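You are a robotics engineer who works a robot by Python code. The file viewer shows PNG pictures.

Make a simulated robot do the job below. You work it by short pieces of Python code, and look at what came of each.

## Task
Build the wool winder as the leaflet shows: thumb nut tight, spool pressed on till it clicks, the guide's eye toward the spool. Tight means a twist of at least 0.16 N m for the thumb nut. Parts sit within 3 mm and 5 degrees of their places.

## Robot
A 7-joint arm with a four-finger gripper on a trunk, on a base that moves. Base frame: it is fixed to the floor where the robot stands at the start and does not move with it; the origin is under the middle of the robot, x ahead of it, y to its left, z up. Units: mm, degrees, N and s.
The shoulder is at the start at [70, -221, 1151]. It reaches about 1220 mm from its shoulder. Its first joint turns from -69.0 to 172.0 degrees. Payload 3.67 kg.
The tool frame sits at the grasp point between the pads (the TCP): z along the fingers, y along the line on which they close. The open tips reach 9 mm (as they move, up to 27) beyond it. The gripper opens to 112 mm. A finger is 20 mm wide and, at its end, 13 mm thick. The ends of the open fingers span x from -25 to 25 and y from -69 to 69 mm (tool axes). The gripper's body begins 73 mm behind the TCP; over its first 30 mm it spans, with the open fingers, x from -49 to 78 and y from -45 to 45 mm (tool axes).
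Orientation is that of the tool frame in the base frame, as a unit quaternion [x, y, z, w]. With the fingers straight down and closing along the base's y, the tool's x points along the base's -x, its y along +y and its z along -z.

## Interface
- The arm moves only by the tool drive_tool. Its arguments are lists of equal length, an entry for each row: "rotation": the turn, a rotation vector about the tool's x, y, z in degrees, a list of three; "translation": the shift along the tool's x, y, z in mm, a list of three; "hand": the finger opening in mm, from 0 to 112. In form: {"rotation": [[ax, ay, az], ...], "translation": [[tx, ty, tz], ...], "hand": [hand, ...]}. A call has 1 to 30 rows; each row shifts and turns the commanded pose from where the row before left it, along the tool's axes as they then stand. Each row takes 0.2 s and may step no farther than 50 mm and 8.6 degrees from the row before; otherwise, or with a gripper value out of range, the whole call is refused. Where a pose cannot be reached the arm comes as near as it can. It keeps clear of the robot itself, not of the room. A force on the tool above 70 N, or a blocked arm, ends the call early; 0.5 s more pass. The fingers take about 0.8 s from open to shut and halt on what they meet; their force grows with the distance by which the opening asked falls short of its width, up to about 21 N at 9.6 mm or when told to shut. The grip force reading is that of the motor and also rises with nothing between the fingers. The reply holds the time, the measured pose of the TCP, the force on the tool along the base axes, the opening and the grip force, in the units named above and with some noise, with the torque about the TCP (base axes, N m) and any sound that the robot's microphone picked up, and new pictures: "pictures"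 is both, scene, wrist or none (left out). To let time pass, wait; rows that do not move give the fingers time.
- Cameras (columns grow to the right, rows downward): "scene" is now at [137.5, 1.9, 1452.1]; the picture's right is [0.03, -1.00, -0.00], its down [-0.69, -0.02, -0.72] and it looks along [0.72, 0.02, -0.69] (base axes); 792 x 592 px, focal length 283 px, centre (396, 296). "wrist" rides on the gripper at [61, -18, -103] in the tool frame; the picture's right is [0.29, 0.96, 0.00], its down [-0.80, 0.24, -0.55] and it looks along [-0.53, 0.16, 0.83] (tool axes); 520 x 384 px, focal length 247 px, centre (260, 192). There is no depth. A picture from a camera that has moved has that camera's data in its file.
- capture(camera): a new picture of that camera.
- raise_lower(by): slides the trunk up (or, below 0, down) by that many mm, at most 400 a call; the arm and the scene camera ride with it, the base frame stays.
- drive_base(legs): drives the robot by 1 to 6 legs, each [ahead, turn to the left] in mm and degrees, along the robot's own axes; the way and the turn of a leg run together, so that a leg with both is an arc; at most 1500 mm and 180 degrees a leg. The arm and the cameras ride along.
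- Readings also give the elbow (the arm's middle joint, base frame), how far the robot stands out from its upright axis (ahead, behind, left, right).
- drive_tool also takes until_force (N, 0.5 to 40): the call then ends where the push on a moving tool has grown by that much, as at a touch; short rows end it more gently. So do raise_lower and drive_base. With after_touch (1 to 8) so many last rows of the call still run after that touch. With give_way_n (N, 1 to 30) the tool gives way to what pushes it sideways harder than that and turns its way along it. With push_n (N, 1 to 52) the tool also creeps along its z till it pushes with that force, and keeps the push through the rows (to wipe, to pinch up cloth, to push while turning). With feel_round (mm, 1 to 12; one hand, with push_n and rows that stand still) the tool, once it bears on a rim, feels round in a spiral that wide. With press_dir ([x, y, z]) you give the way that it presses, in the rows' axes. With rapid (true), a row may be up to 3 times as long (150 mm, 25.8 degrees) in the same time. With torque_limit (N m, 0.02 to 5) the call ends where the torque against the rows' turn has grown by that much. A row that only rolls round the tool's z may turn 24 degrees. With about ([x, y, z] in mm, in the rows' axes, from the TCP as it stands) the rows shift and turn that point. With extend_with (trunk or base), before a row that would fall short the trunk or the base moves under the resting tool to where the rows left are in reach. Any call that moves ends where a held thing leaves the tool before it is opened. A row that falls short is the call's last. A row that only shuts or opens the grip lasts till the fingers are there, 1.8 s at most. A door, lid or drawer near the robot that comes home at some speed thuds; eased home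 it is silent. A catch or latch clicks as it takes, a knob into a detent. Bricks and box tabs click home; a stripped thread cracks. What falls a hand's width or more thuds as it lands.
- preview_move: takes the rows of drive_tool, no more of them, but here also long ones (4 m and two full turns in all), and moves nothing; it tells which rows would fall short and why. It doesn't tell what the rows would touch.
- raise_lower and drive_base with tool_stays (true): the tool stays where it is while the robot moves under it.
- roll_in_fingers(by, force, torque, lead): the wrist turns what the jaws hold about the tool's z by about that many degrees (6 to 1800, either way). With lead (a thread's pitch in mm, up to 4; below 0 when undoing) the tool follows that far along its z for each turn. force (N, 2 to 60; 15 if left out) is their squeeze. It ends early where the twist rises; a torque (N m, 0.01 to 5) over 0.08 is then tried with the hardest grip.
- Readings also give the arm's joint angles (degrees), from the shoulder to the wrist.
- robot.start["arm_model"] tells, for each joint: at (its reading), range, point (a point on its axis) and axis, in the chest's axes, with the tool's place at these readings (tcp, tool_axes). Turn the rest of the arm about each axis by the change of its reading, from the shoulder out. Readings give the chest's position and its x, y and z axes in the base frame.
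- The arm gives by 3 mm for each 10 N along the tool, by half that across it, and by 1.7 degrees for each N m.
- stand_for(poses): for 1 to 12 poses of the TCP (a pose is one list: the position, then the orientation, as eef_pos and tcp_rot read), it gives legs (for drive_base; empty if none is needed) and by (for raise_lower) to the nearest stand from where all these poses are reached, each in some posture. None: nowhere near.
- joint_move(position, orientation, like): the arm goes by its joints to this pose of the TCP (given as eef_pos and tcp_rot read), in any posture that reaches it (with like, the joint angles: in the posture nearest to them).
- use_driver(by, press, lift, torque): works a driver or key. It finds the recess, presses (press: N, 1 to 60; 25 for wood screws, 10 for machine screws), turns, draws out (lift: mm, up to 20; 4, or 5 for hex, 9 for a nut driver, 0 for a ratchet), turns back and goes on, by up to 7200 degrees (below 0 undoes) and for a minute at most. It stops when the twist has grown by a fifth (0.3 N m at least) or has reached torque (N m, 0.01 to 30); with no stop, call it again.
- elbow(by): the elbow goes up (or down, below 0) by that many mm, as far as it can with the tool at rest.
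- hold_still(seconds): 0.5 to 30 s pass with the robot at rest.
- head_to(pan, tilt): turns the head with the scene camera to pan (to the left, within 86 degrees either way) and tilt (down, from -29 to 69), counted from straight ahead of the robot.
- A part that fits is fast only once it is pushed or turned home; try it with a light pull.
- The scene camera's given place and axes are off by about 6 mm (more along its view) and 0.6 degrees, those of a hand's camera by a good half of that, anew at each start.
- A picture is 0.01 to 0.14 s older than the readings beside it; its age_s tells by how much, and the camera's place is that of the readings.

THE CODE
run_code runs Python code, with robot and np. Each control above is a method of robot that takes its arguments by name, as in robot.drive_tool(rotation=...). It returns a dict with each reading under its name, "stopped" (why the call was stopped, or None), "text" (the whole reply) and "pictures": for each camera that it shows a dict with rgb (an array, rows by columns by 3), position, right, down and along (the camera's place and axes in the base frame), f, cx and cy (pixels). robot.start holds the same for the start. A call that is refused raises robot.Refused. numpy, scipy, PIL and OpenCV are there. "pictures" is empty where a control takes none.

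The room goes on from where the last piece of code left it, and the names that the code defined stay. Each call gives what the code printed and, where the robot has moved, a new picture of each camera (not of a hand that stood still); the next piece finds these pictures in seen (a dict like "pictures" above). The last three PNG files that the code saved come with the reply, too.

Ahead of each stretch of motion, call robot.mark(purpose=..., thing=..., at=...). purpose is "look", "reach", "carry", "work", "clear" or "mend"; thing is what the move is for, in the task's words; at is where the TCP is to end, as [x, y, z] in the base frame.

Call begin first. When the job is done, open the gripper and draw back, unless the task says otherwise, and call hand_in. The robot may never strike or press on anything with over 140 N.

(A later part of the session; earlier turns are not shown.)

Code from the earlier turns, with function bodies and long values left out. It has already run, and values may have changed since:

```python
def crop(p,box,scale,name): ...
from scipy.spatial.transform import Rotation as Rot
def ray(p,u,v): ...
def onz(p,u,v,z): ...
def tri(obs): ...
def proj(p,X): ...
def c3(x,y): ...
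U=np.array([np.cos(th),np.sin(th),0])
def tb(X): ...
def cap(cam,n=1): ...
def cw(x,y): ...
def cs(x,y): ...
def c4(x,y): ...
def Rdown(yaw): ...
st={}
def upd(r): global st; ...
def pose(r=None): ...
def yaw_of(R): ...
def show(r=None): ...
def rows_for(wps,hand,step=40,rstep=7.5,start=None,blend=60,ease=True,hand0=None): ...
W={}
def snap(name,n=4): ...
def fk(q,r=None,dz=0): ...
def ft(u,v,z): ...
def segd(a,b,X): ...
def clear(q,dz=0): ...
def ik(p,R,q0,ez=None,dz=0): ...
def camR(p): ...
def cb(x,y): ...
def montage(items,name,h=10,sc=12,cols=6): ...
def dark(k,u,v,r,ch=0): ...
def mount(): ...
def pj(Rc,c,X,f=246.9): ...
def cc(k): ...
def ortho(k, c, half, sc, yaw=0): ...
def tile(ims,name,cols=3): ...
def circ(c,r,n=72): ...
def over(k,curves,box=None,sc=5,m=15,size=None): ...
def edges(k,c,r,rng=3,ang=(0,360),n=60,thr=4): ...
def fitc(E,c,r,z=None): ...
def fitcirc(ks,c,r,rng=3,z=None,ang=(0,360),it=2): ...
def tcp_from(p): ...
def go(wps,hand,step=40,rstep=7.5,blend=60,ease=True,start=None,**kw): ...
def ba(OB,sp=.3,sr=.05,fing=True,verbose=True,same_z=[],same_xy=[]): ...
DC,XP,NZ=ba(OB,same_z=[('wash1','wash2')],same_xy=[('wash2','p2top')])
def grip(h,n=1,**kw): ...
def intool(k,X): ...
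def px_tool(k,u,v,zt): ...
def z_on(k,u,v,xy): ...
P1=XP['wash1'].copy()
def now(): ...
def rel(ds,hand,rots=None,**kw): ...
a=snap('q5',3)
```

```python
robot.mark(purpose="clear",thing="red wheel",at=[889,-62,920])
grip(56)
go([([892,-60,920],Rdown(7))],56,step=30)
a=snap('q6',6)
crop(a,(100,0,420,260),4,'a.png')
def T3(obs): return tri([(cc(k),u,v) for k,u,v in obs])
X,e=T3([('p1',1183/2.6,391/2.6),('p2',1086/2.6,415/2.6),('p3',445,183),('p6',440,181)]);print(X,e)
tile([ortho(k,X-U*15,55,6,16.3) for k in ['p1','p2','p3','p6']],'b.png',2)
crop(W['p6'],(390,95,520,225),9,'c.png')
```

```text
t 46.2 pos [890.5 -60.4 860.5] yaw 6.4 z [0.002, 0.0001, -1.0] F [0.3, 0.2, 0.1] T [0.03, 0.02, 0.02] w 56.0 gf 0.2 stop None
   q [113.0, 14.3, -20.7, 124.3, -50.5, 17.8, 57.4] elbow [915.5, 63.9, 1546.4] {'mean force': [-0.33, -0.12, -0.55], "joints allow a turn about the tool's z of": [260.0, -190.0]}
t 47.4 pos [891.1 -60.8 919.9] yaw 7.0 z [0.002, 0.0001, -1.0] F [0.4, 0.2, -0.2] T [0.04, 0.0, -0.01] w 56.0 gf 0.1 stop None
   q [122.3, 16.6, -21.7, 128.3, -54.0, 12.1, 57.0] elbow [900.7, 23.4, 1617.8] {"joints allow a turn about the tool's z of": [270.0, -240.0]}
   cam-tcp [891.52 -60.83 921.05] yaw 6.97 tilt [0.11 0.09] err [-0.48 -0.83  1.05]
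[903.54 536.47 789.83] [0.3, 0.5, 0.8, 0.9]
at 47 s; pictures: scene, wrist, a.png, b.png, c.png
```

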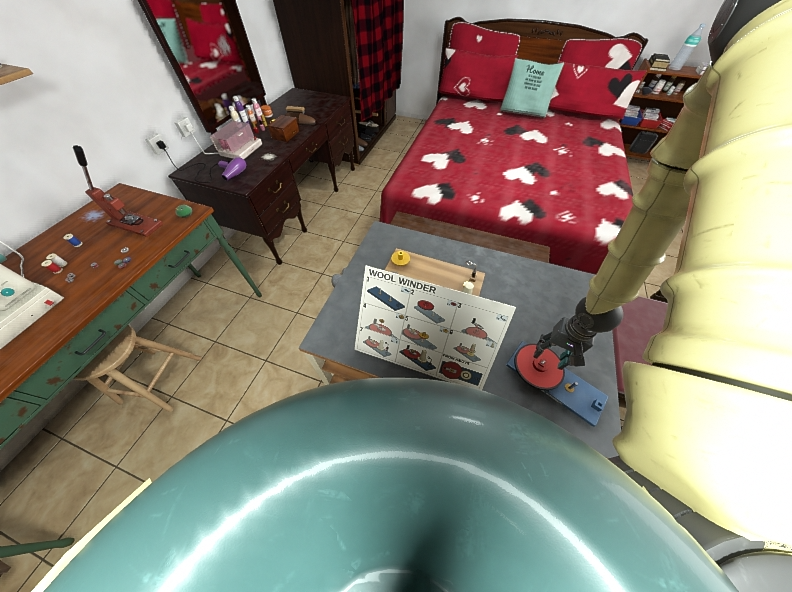

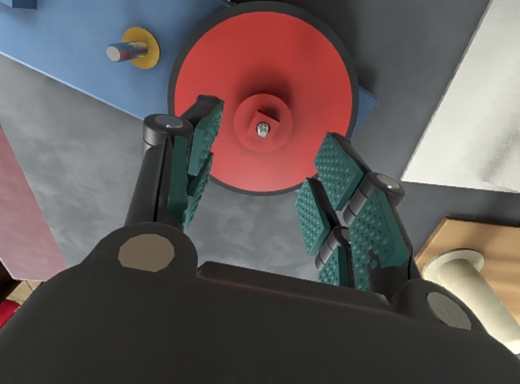

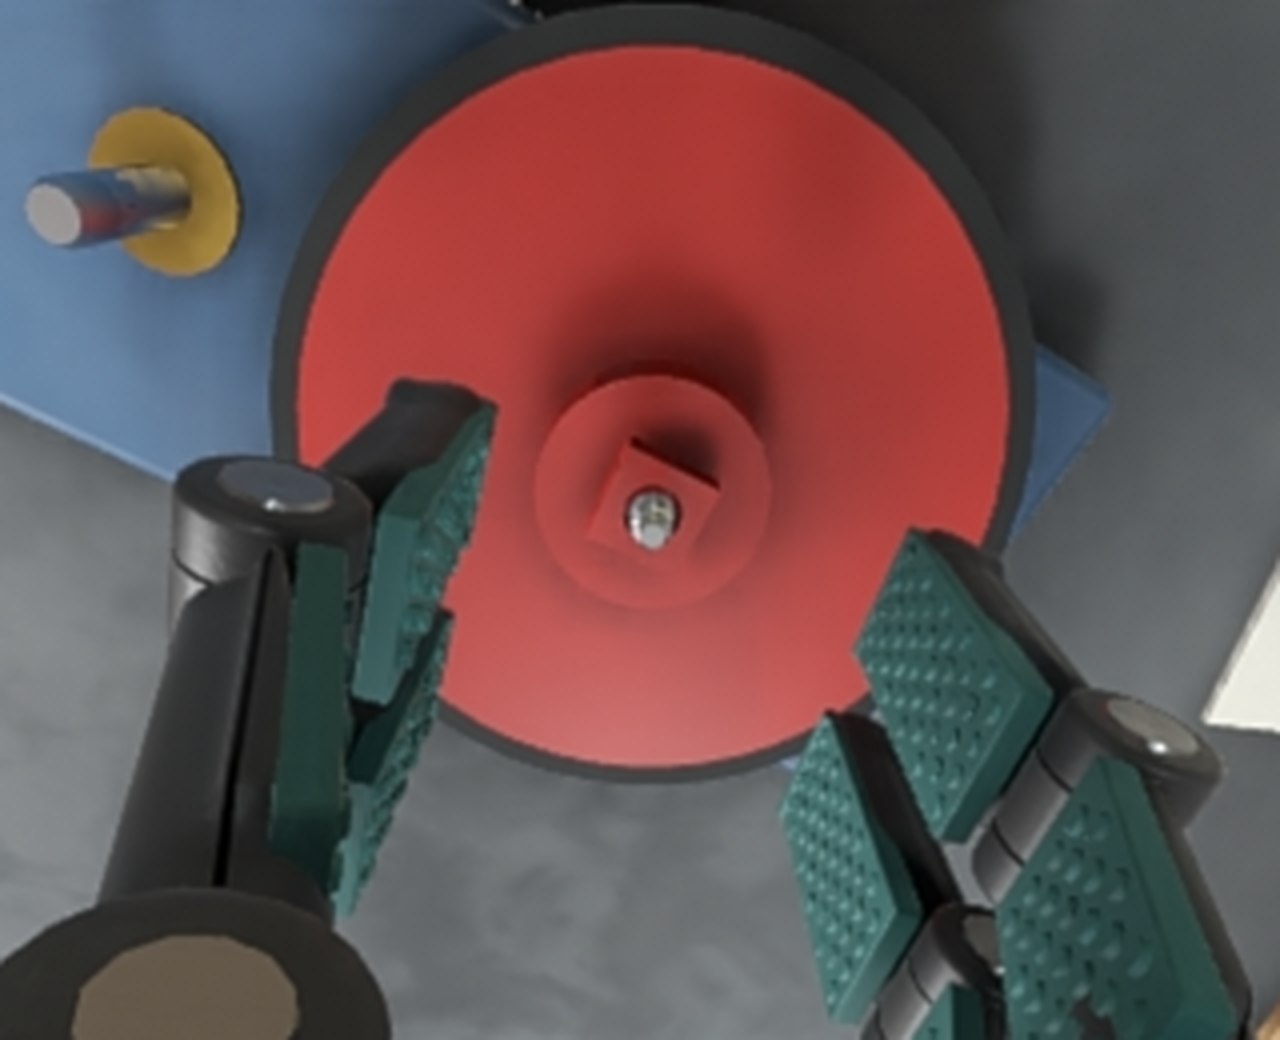

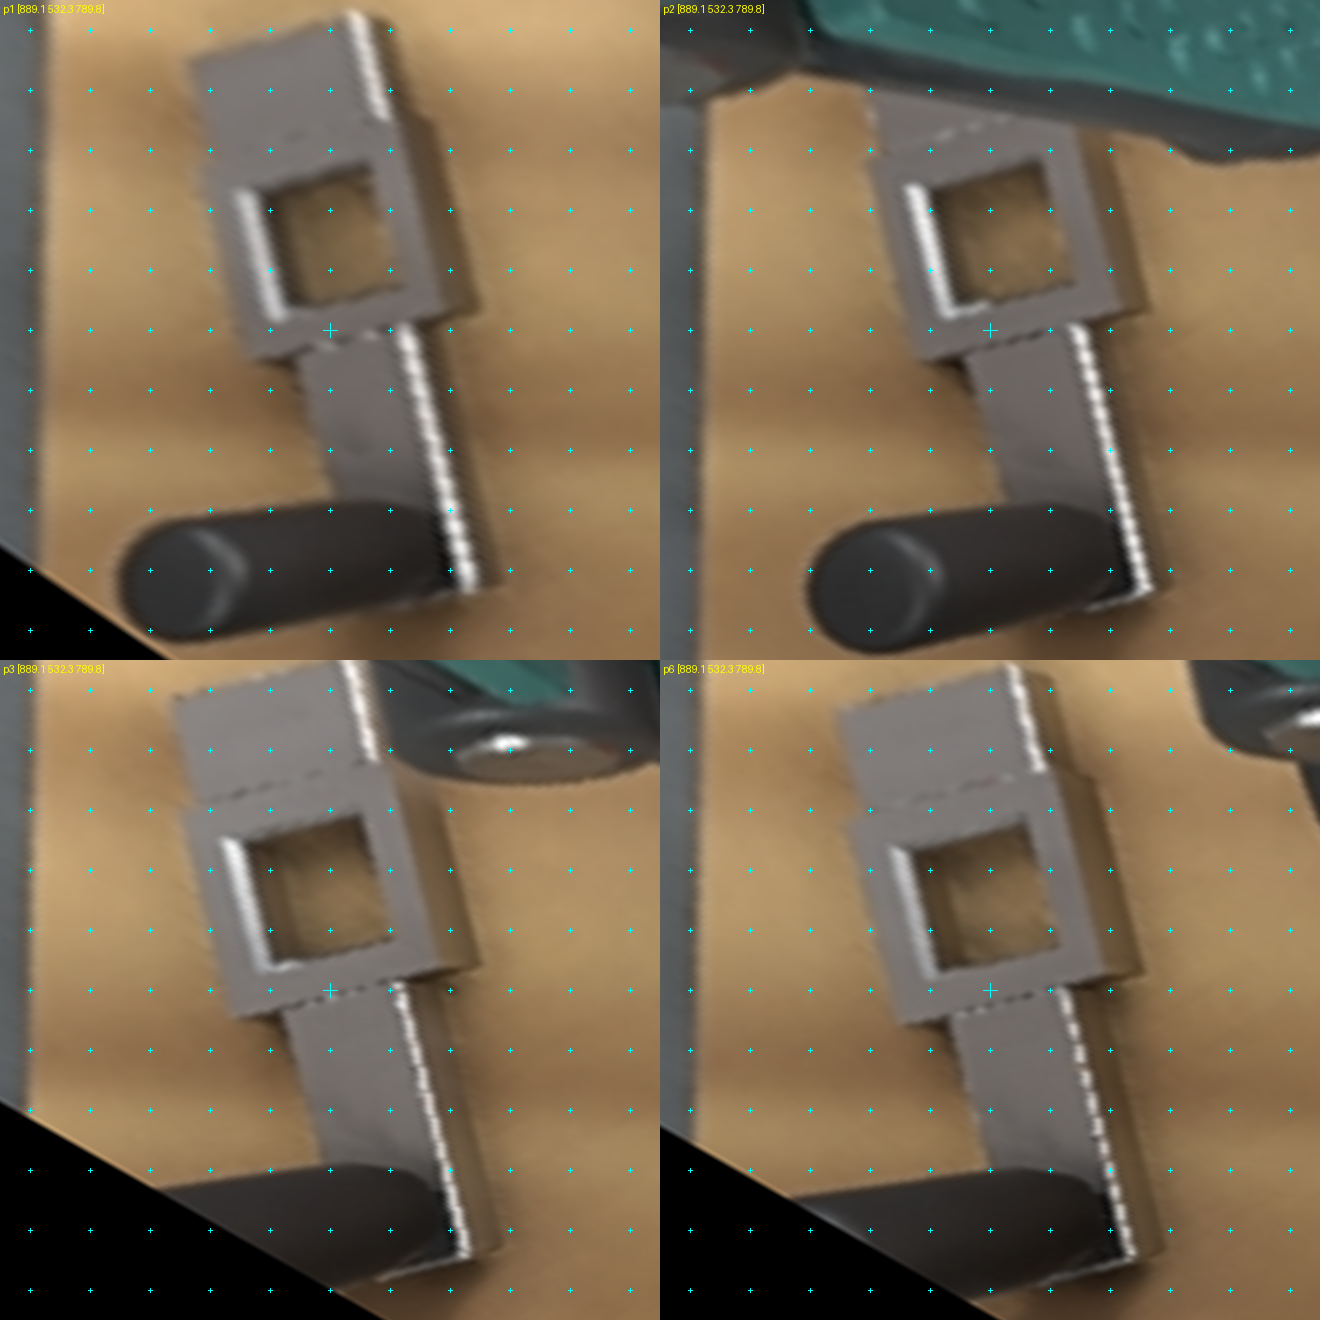

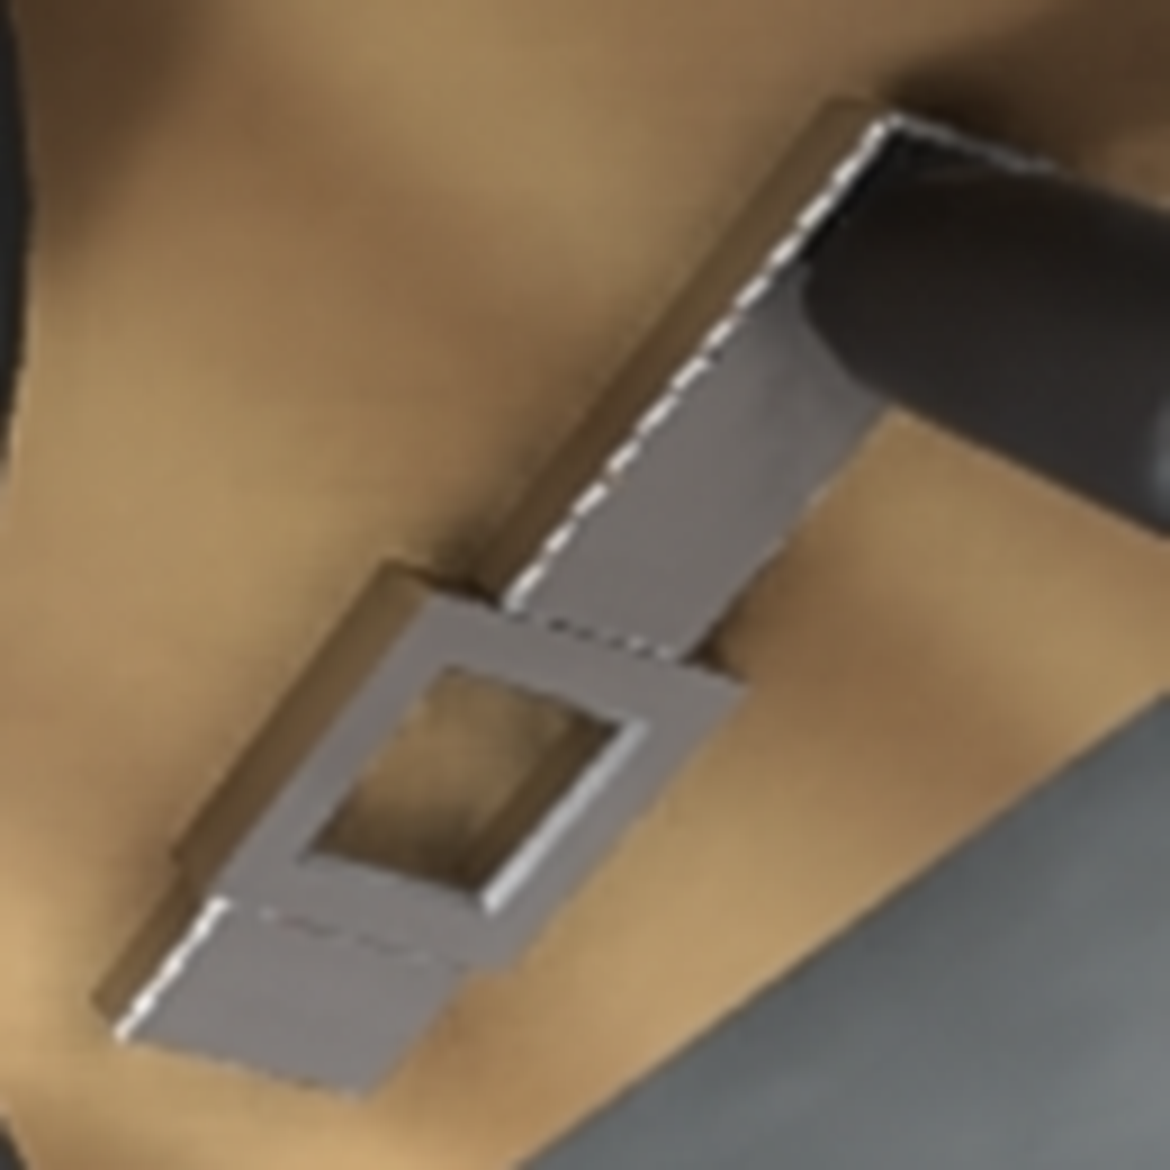

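```python
CR=onz(cc('p2'),*proj(cc('p2'),X),809.5);print(CR,tb(CR))
robot.mark(purpose="reach",thing="crank",at=[CR[0],CR[1],835])
go([([1030,10,975],Rdown(14)),([1030,330,975],Rdown(24)),([CR[0]+15,CR[1]-25,950],Rdown(29)),([CR[0],CR[1],885],Rdown(29.8))],46,step=45,blend=80)
print(clear(st['joint angles']))
a=snap('c1',6)
crop(a,(0,0,520,384),2.6,'a.png')
tile([ortho(k,CR,35,9,29.8) for k in ['c1','p2','p3','p6']],'b.png',2)
```

```text
[906.69 520.23 809.5 ] [378.51 782.45 809.5 ]
t 51.9 pos [906.1 521.8 883.6] yaw 30.3 z [-0.0039, -0.001, -1.0] F [0.1, 0.6, -0.9] T [-0.01, 0.04, 0.01] w 46.1 gf 0.2 stop None
   q [104.0, -1.0, 26.8, 78.5, -46.3, -36.8, 53.7] elbow [848.2, 221.0, 1474.1] {"joints allow a turn about the tool's z of": [150.0, -240.0]}
   cam-tcp [906.42 521.58 883.06] yaw 30.21 tilt [-0.29 -0.11] err [-0.27  1.35 -1.94]
[395, 314, 171, 167]
at 52 s; pictures: scene, wrist, a.png, b.png
```

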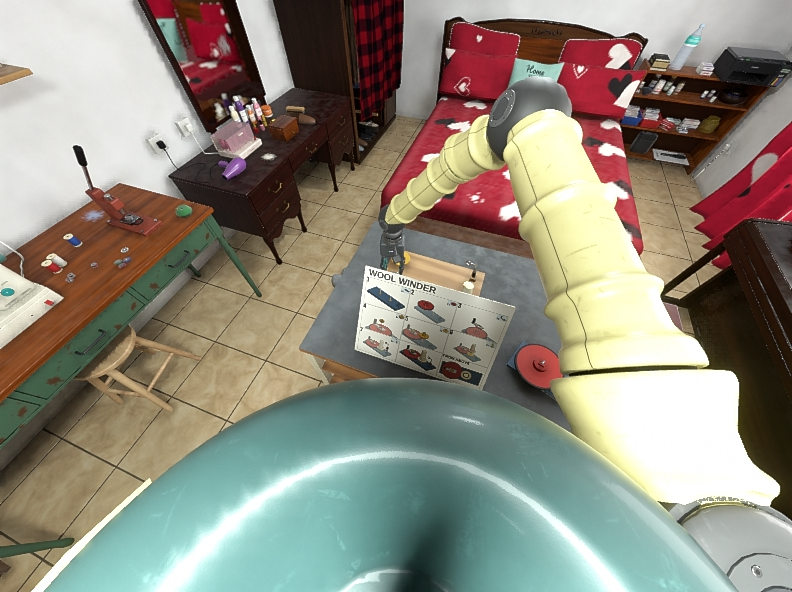

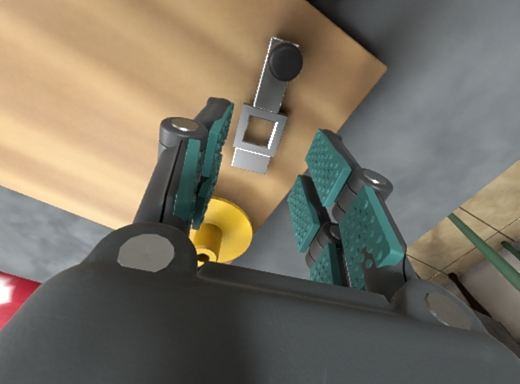

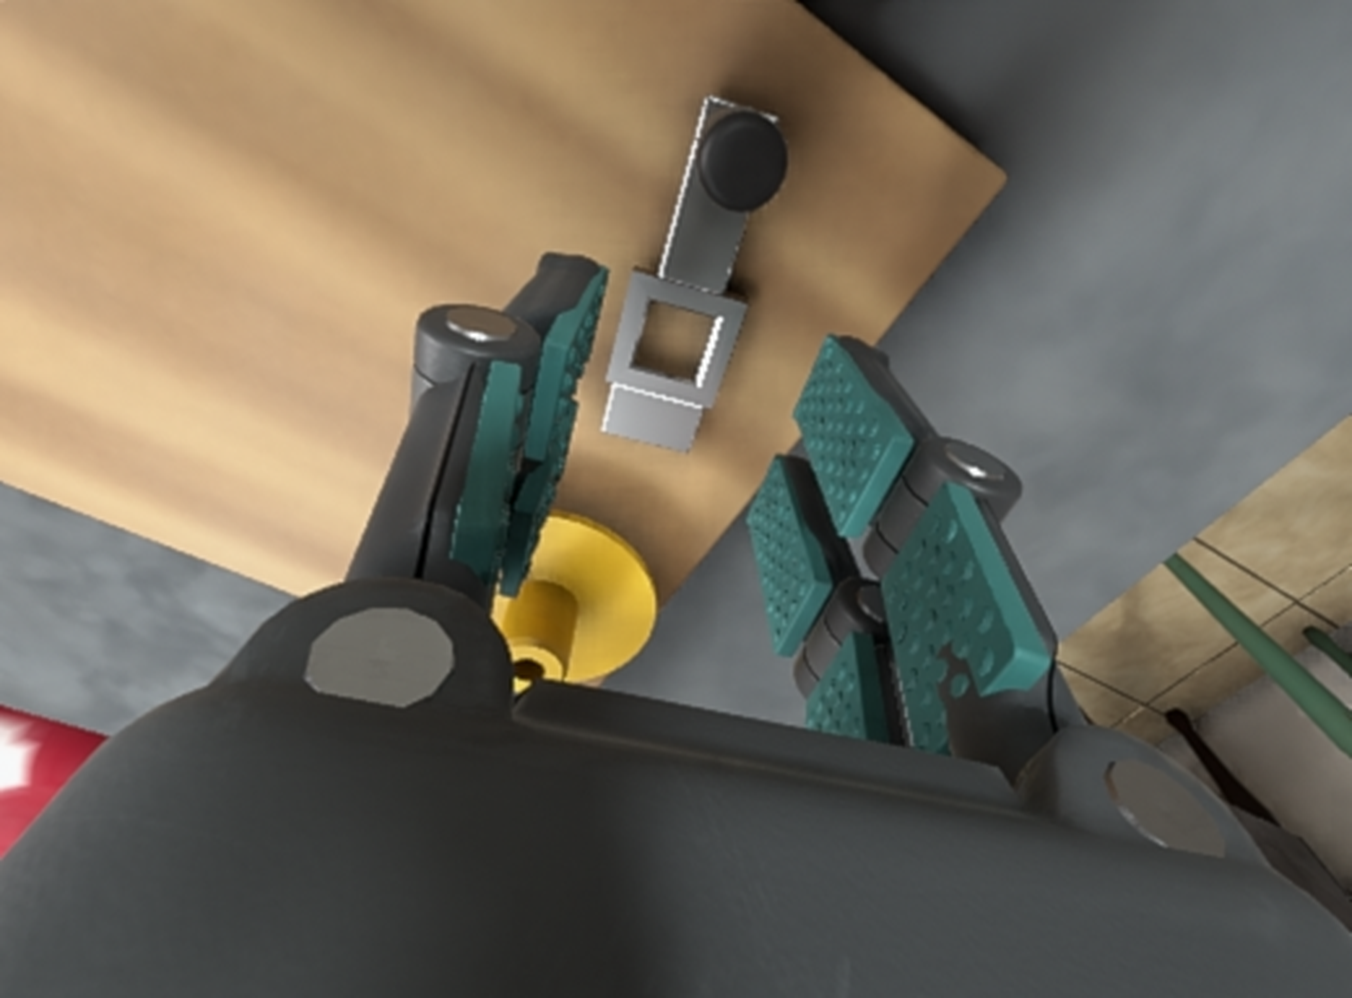

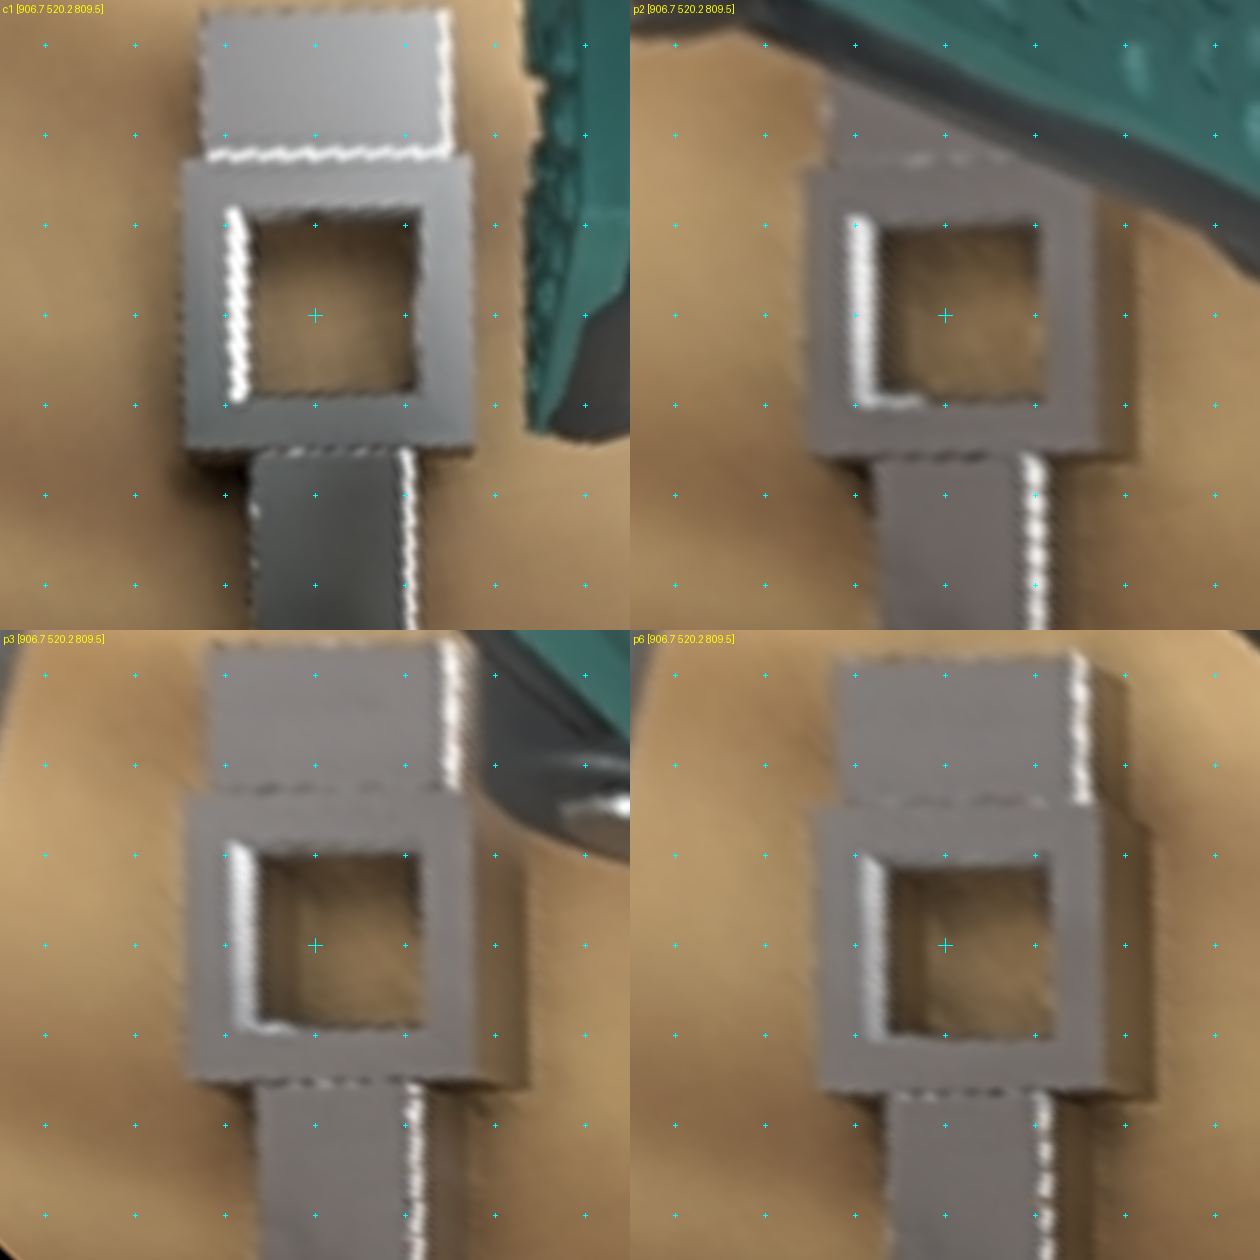

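```python
CR=np.array([908.5,519.6,809.5])
p,R=now();d=CR-p
rel([[d[0]*.6,d[1]*.6,-15],[d[0]*.2,d[1]*.2,-18],[0,0,-8]],43)
p,R=now();d=np.array([CR[0],CR[1],834.6])-p
rel([[d[0]*.6,d[1]*.6,d[2]/3],[0,0,d[2]/3],[0,0,d[2]/6],[0,0,d[2]/6]],43,until_force=3)
a=snap('c2',4)
crop(a,(130,0,400,270),4.5,'a.png')
```

```text
t 53.5 pos [907.8 521.4 843.8] yaw 30.3 z [-0.0039, -0.001, -1.0] F [-0.1, 0.2, -0.4] T [-0.05, 0.01, -0.02] w 42.8 gf 0.1 stop None
   q [100.4, -1.9, 25.5, 75.7, -46.2, -35.3, 53.0] elbow [846.2, 227.1, 1444.2] {"joints allow a turn about the tool's z of": [160.0, -230.0]}
   cam-tcp [906.91 520.84 842.67] yaw 30.19 tilt [-0.31 -0.08] moved [  0.49  -0.74 -40.39]
t 55.1 pos [909.  518.  834.8] yaw 30.3 z [-0.0039, -0.001, -1.0] F [-0.4, -0.3, 0.2] T [-0.03, 0.02, -0.03] w 42.8 gf 0.0 stop stopped in row 4: the force on the tool changed by as much as was asked; the commanded pose now lies on the row's line, as far along as the tool got
   q [99.7, -2.0, 25.3, 75.1, -46.2, -35.1, 52.7] elbow [850.7, 228.6, 1437.7] {"joints allow a turn about the tool's z of": [160.0, -230.0], 'stopped in row 4': "the force on the tool changed by as much as was asked; the commanded pose now lies on the row's line, as far along as the tool got"}
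   cam-tcp [909.48 518.13 833.93] yaw 30.24 tilt [-0.3  -0.13] moved [ 2.58 -2.71 -8.75]
at 55 s; pictures: scene, wrist, a.png
```

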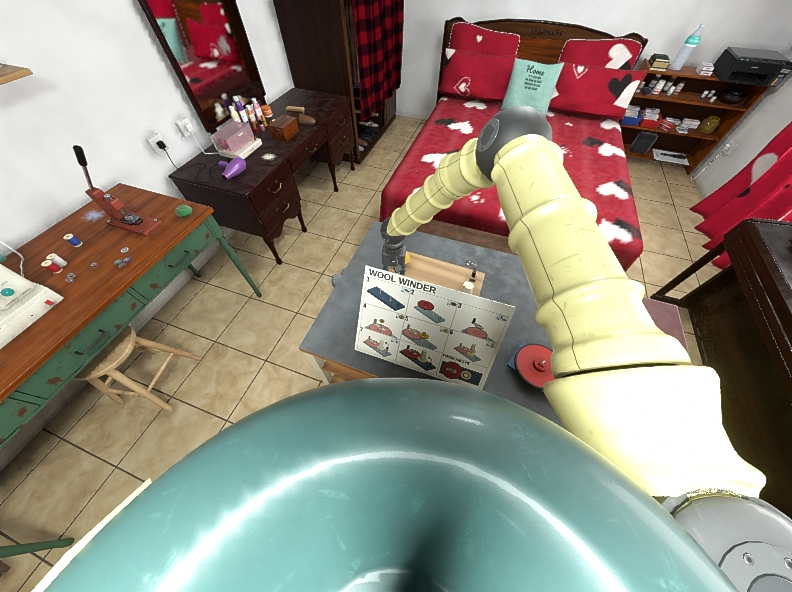

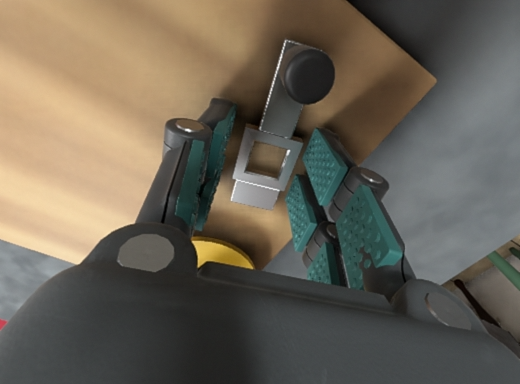

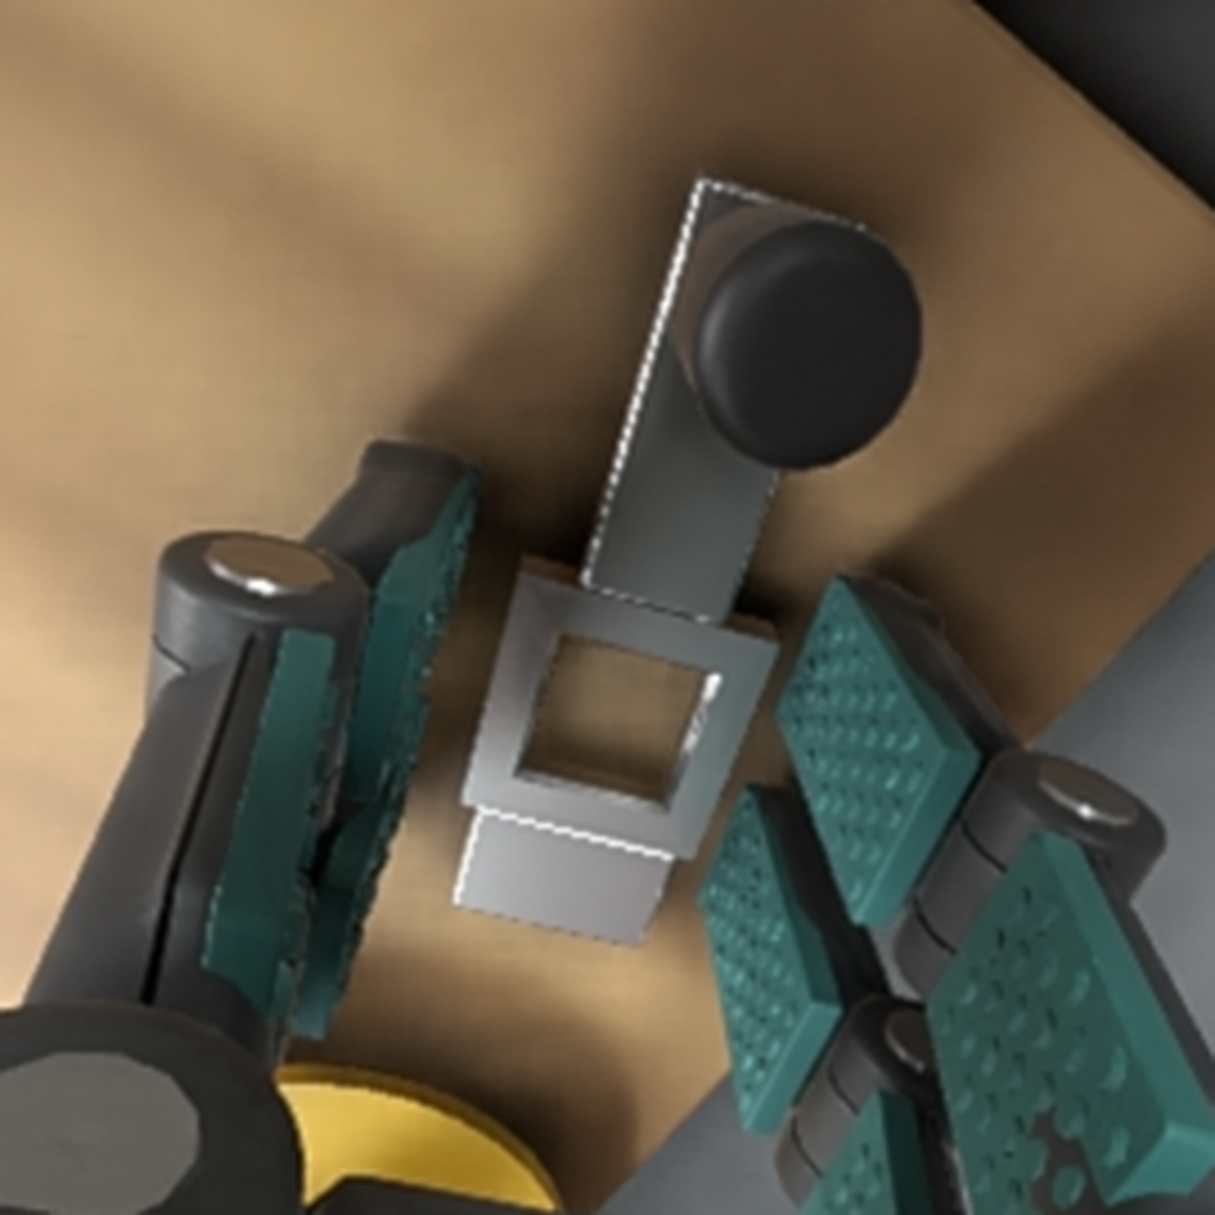

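```python
rel([[0,0,.6],[0,0,0]],[43,0])
a=snap('c3',3)
robot.mark(purpose="carry",thing="crank",at=[889,-62,872])
rel([[0,0,8],[2,-2,20],[4,-4,22]],0)
a=snap('c4',6)
def ortho_tool(k,zt,half=35,sc=9,xy=(0,0)):
    p,R=tcp_from(W[k]);return ortho(k,p+R.apply([*xy,zt]),half,sc,yaw_of(R))
tile([ortho_tool('c2',24.6),ortho_tool('c3',25.2),ortho_tool('c4',25.2),ortho('q6',[P1[0],P1[1],847.6],35,9,-94.7)],'b.png',2)
crop(a,(130,0,400,270),4.5,'a.png')
```

```text
t 56.0 pos [908.7 519.4 836.2] yaw 30.1 z [-0.0053, -0.0035, -1.0] F [-0.5, 0.3, 1.4] T [-0.05, -0.02, -0.01] w 32.1 gf 21.3 stop None
   q [99.8, -1.9, 25.2, 75.3, -46.1, -35.0, 52.7] elbow [849.3, 229.6, 1437.9] {"joints allow a turn about the tool's z of": [160.0, -230.0]}
   cam-tcp [908.21 518.27 836.25] yaw 30.15 tilt [-0.38 -0.2 ] moved [-1.27  0.14  2.32]
t 57.1 pos [914.5 513.1 886.4] yaw 30.1 z [-0.0053, -0.0035, -1.0] F [0.6, -0.4, -1.2] T [0.0, -0.02, -0.01] w 32.1 gf 21.1 stop None
   q [104.7, -0.7, 25.7, 79.1, -44.7, -36.2, 52.0] elbow [849.6, 218.7, 1483.7] {"joints allow a turn about the tool's z of": [160.0, -240.0]}
   cam-tcp [913.37 512.26 886.28] yaw 30.19 tilt [-0.42 -0.26] moved [ 5.16 -6.02 50.03]
at 57 s; pictures: scene, wrist, b.png, a.png
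```

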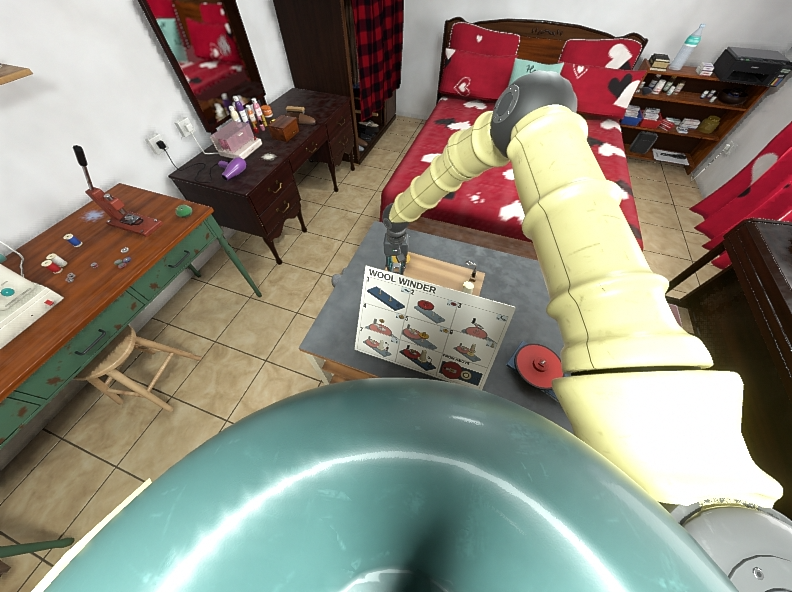

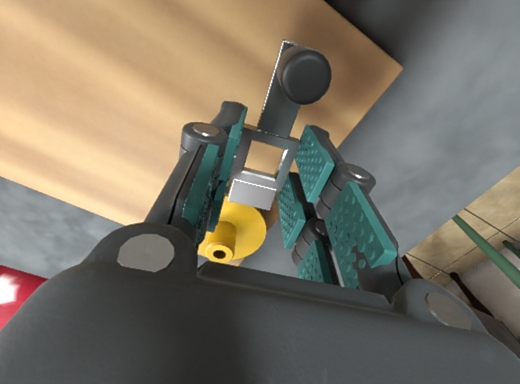

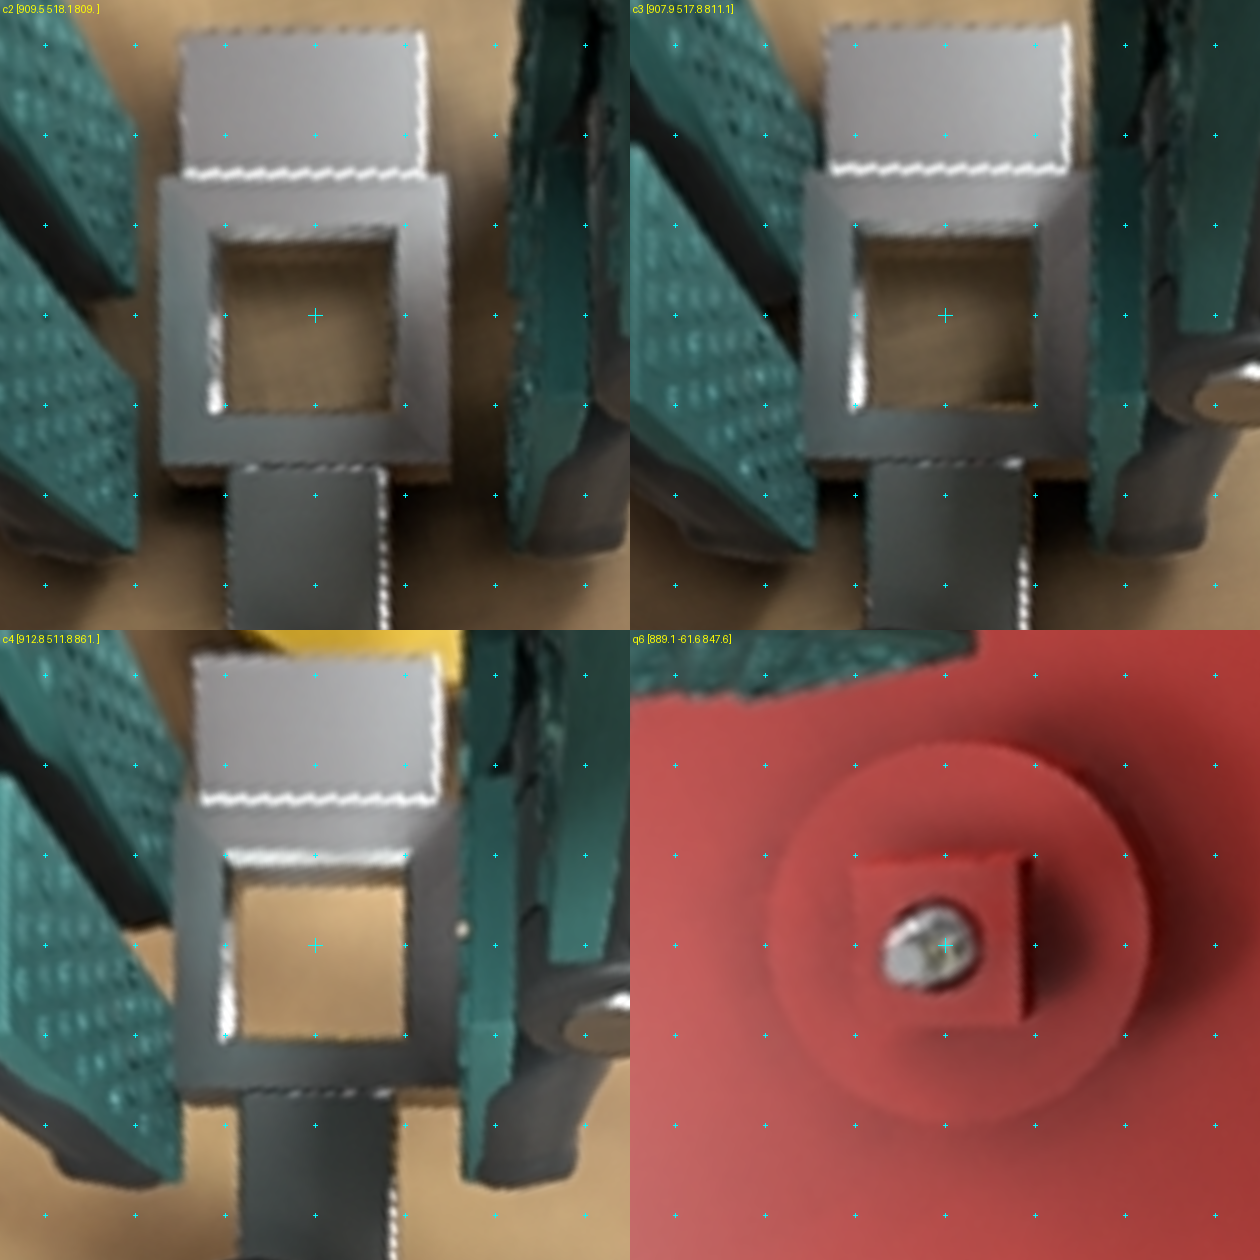

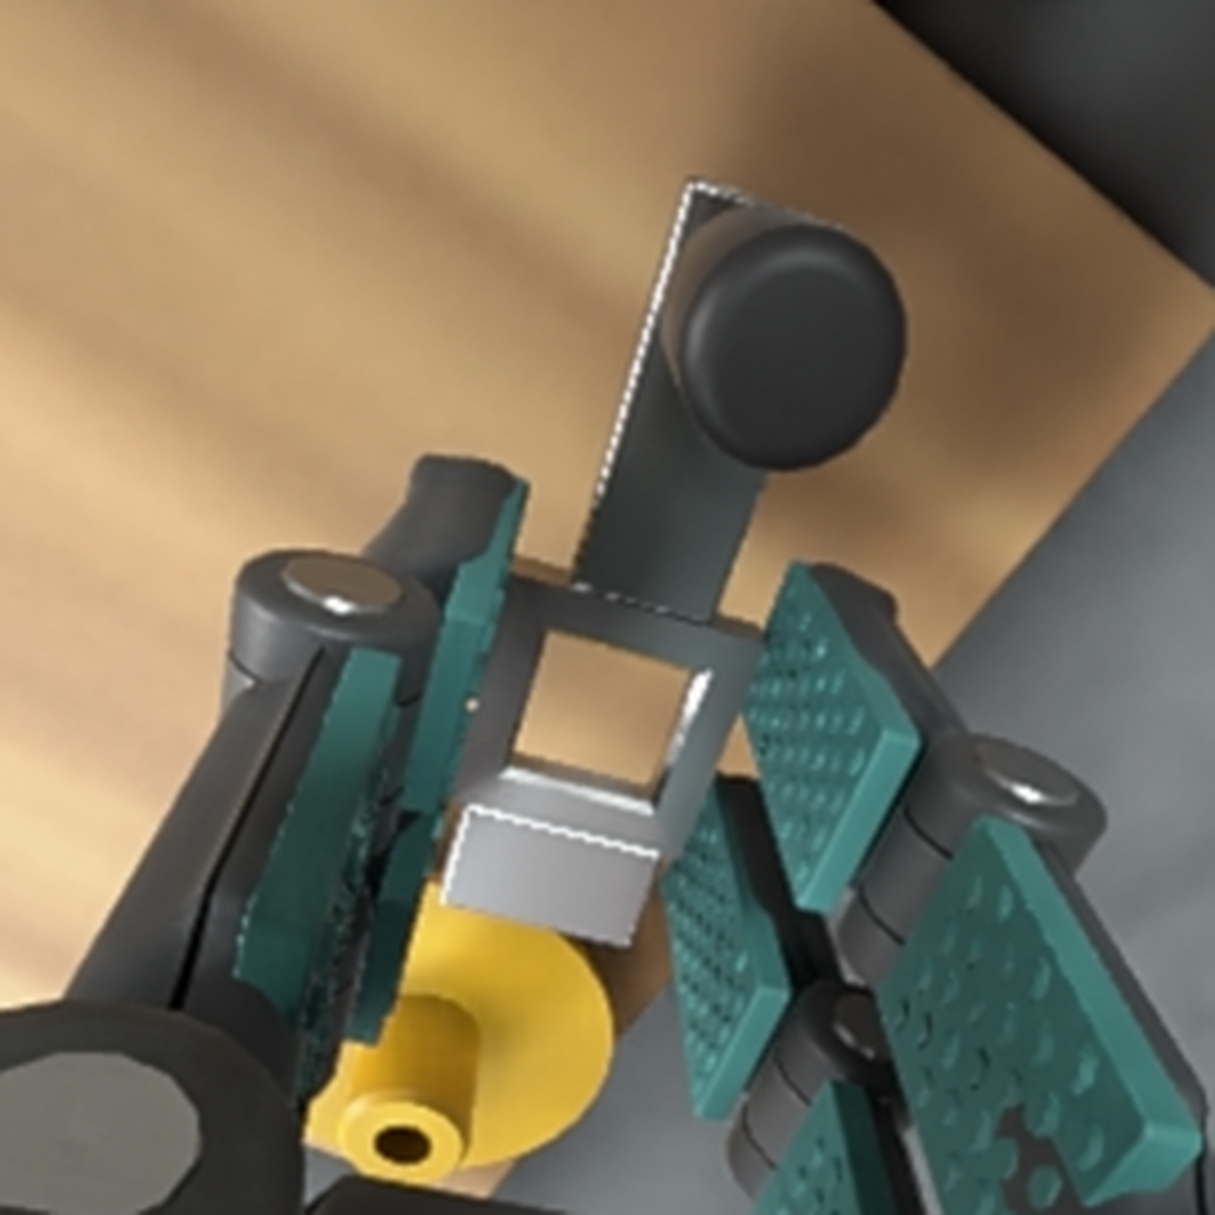

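```python
wp=[([925,500,965],Rdown(25)),([1030,320,975],Rdown(-10)),([1040,40,975],Rdown(-55)),([950,-62,945],Rdown(-85)),([P1[0],P1[1],905],Rdown(-92.2))]
rows=rows_for(wp,0,45,7.5,start=now(),blend=70);print(len(rows['hand']),robot.preview_move(**rows)['text'])
go(wp,0,step=45,blend=70)
print(clear(st['joint angles']))
a=snap('c5',6)
crop(a,(0,0,520,384),2.6,'a.png')
tile([ortho_tool('c5',25.2),ortho('c5',[P1[0],P1[1],847.6],35,9,-92.2)],'b.png',2)
```

```text
20 every row is in reach
t 61.6 pos [888.8 -60.3 903.1] yaw -92.4 z [0.0057, 0.0027, -1.0] F [0.9, -1.2, -1.8] T [0.03, -0.04, 0.0] w 32.1 gf 20.5 stop None
   q [122.7, 25.1, -16.8, 127.4, -9.6, 8.5, 108.0] elbow [917.8, -46.5, 1606.6] {"joints allow a turn about the tool's z of": [170.0, -300.0]}
   cam-tcp [888.67 -60.65 903.22] yaw -92.43 tilt [0.31 0.16] err [-0.46  0.94 -1.78]
[488, 410, 163, 152]
at 62 s; pictures: scene, wrist, a.png, b.png
```

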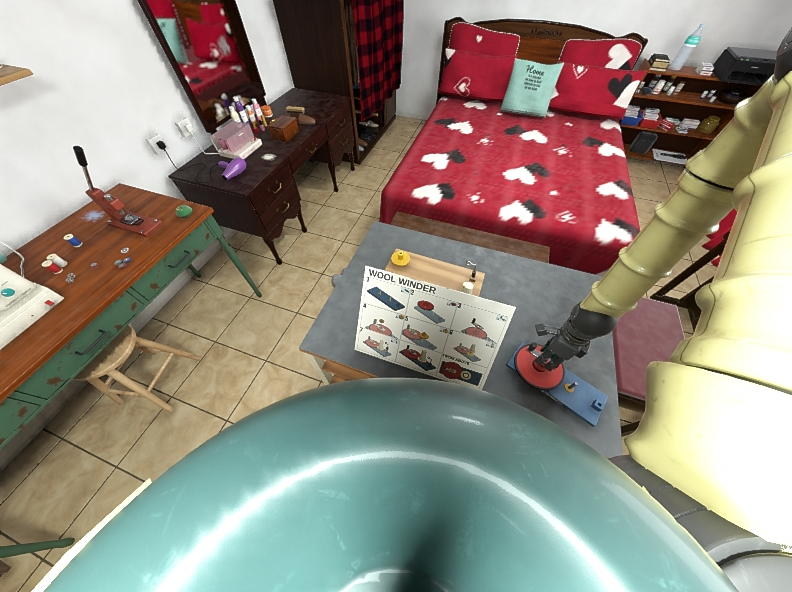

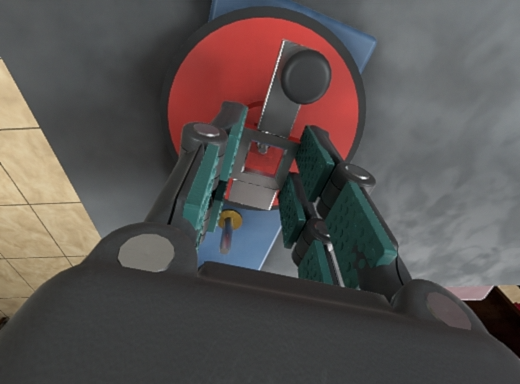

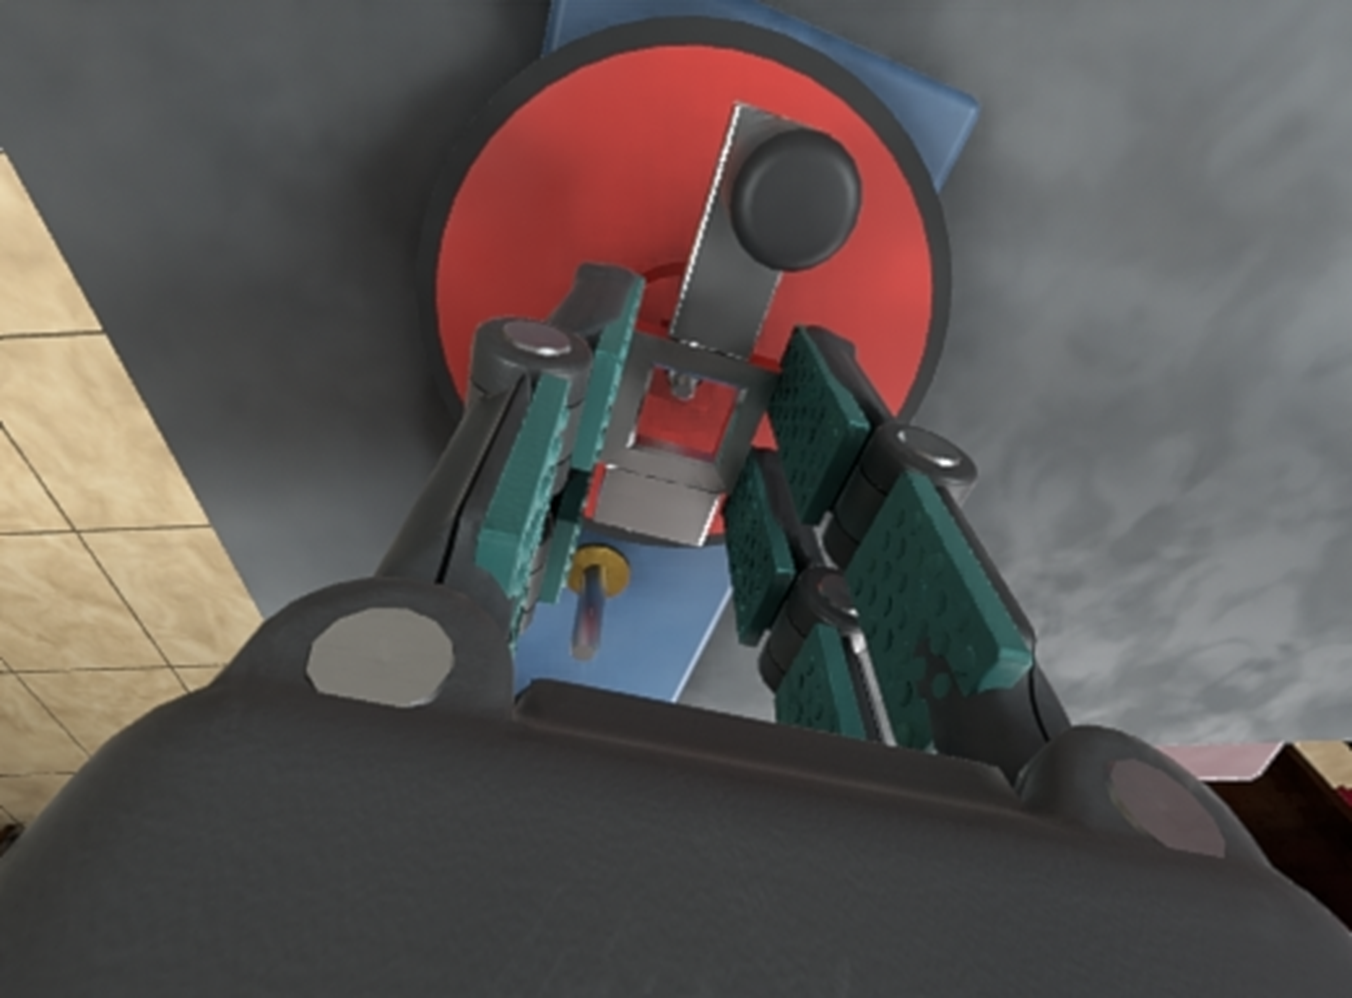

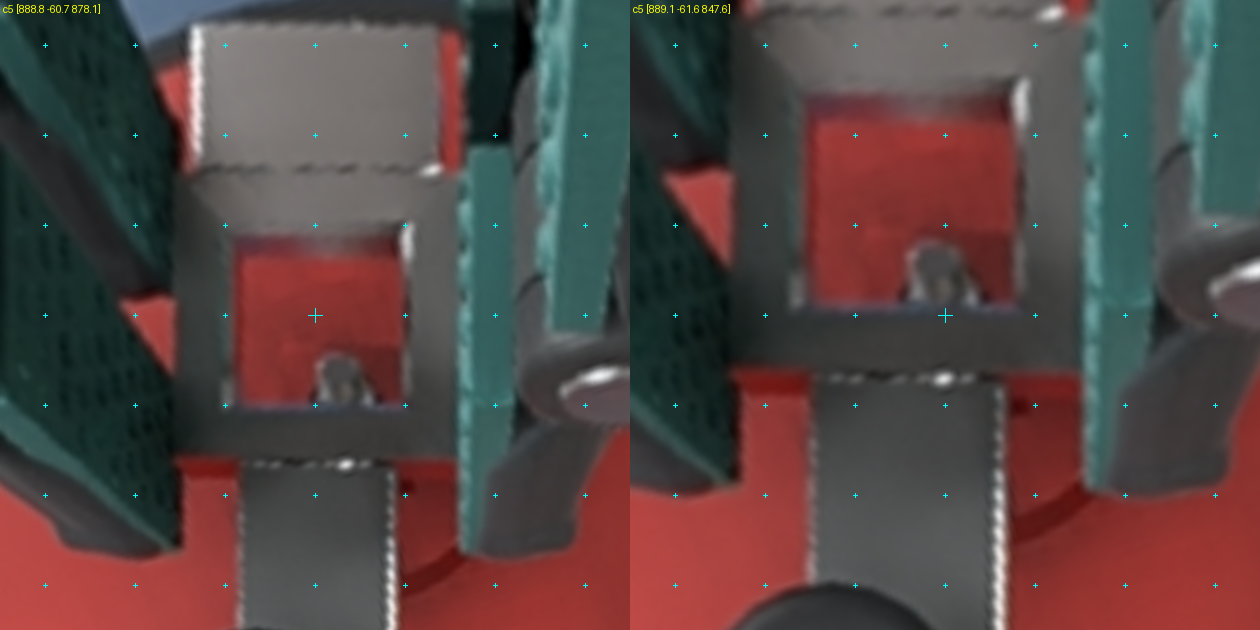

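```python
def wheel(k,c=None,z=826.8):
    c=P1 if c is None else c
    x,e,n=fitcirc([k],[c[0],c[1],z],68.6,2.5,z=z);return x,e,n
for k in ['q5','q6','c5']:
    x,e,n=wheel(k);print(k,x,e,n,intool(k,[x[0],x[1],847.6]))
print(fitcirc(['c5'],XP['wash2'],12,2.5,z=815.5),fitcirc(['q6'],XP['wash2'],12,2.5,z=815.5),fitcirc(['q6','c5','q5','b1'],XP['wash2'],12,2.5))
x=wheel('c5')[0];p,R=tcp_from(W['c5']);h=p+R.apply([.2,-.2,31]);d=x[:3]-h;print(d)
rel([[d[0]*.6,d[1]*.6,-10],[0,0,-11]],0)
a=snap('c6',6)
x=wheel('c6')[0];p,R=tcp_from(W['c6']);h=p+R.apply([.2,-.2,31]);print(x,h,x[:3]-h)
tile([ortho_tool('c6',25.2),ortho('c6',[x[0],x[1],847.6],35,9,yaw_of(R))],'b.png',2)
```

```text
q5 [890.12 -61.75 826.8   68.73] 0.07 53 [-0.19 -0.41 12.47]
q6 [889.69 -61.83 826.8   69.01] 0.1 56 [ 2.23 -0.91 73.83]
c5 [888.97 -61.62 826.8   68.84] 0.04 51 [-1.01  0.1  55.66]
(array([ 880.17, -162.07,  815.5 ,   12.76]), 0.2, 55) (array([ 881.  , -162.05,  815.5 ,   13.03]), 0.08, 60) (array([ 880.84, -161.76,  816.14,   12.96]), 0.19, 232)
[  0.38  -1.15 -45.46]
t 62.5 pos [888.9 -62.2 881.1] yaw -92.4 z [0.0057, 0.0027, -1.0] F [0.3, 0.0, -0.5] T [-0.01, -0.01, 0.01] w 32.1 gf 21.3 stop None
   q [119.6, 25.2, -15.9, 125.9, -12.4, 9.9, 111.0] elbow [927.7, -40.0, 1581.8] {"joints allow a turn about the tool's z of": [170.0, -280.0]}
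   cam-tcp [888.37 -61.   879.94] yaw -92.44 tilt [0.31 0.22] moved [ -0.3   -0.35 -23.28]
[888.64 -60.08 826.8   68.41] [888.15 -60.25 848.56] [  0.49   0.17 -21.76]
at 62 s; pictures: scene, wrist, b.png
```

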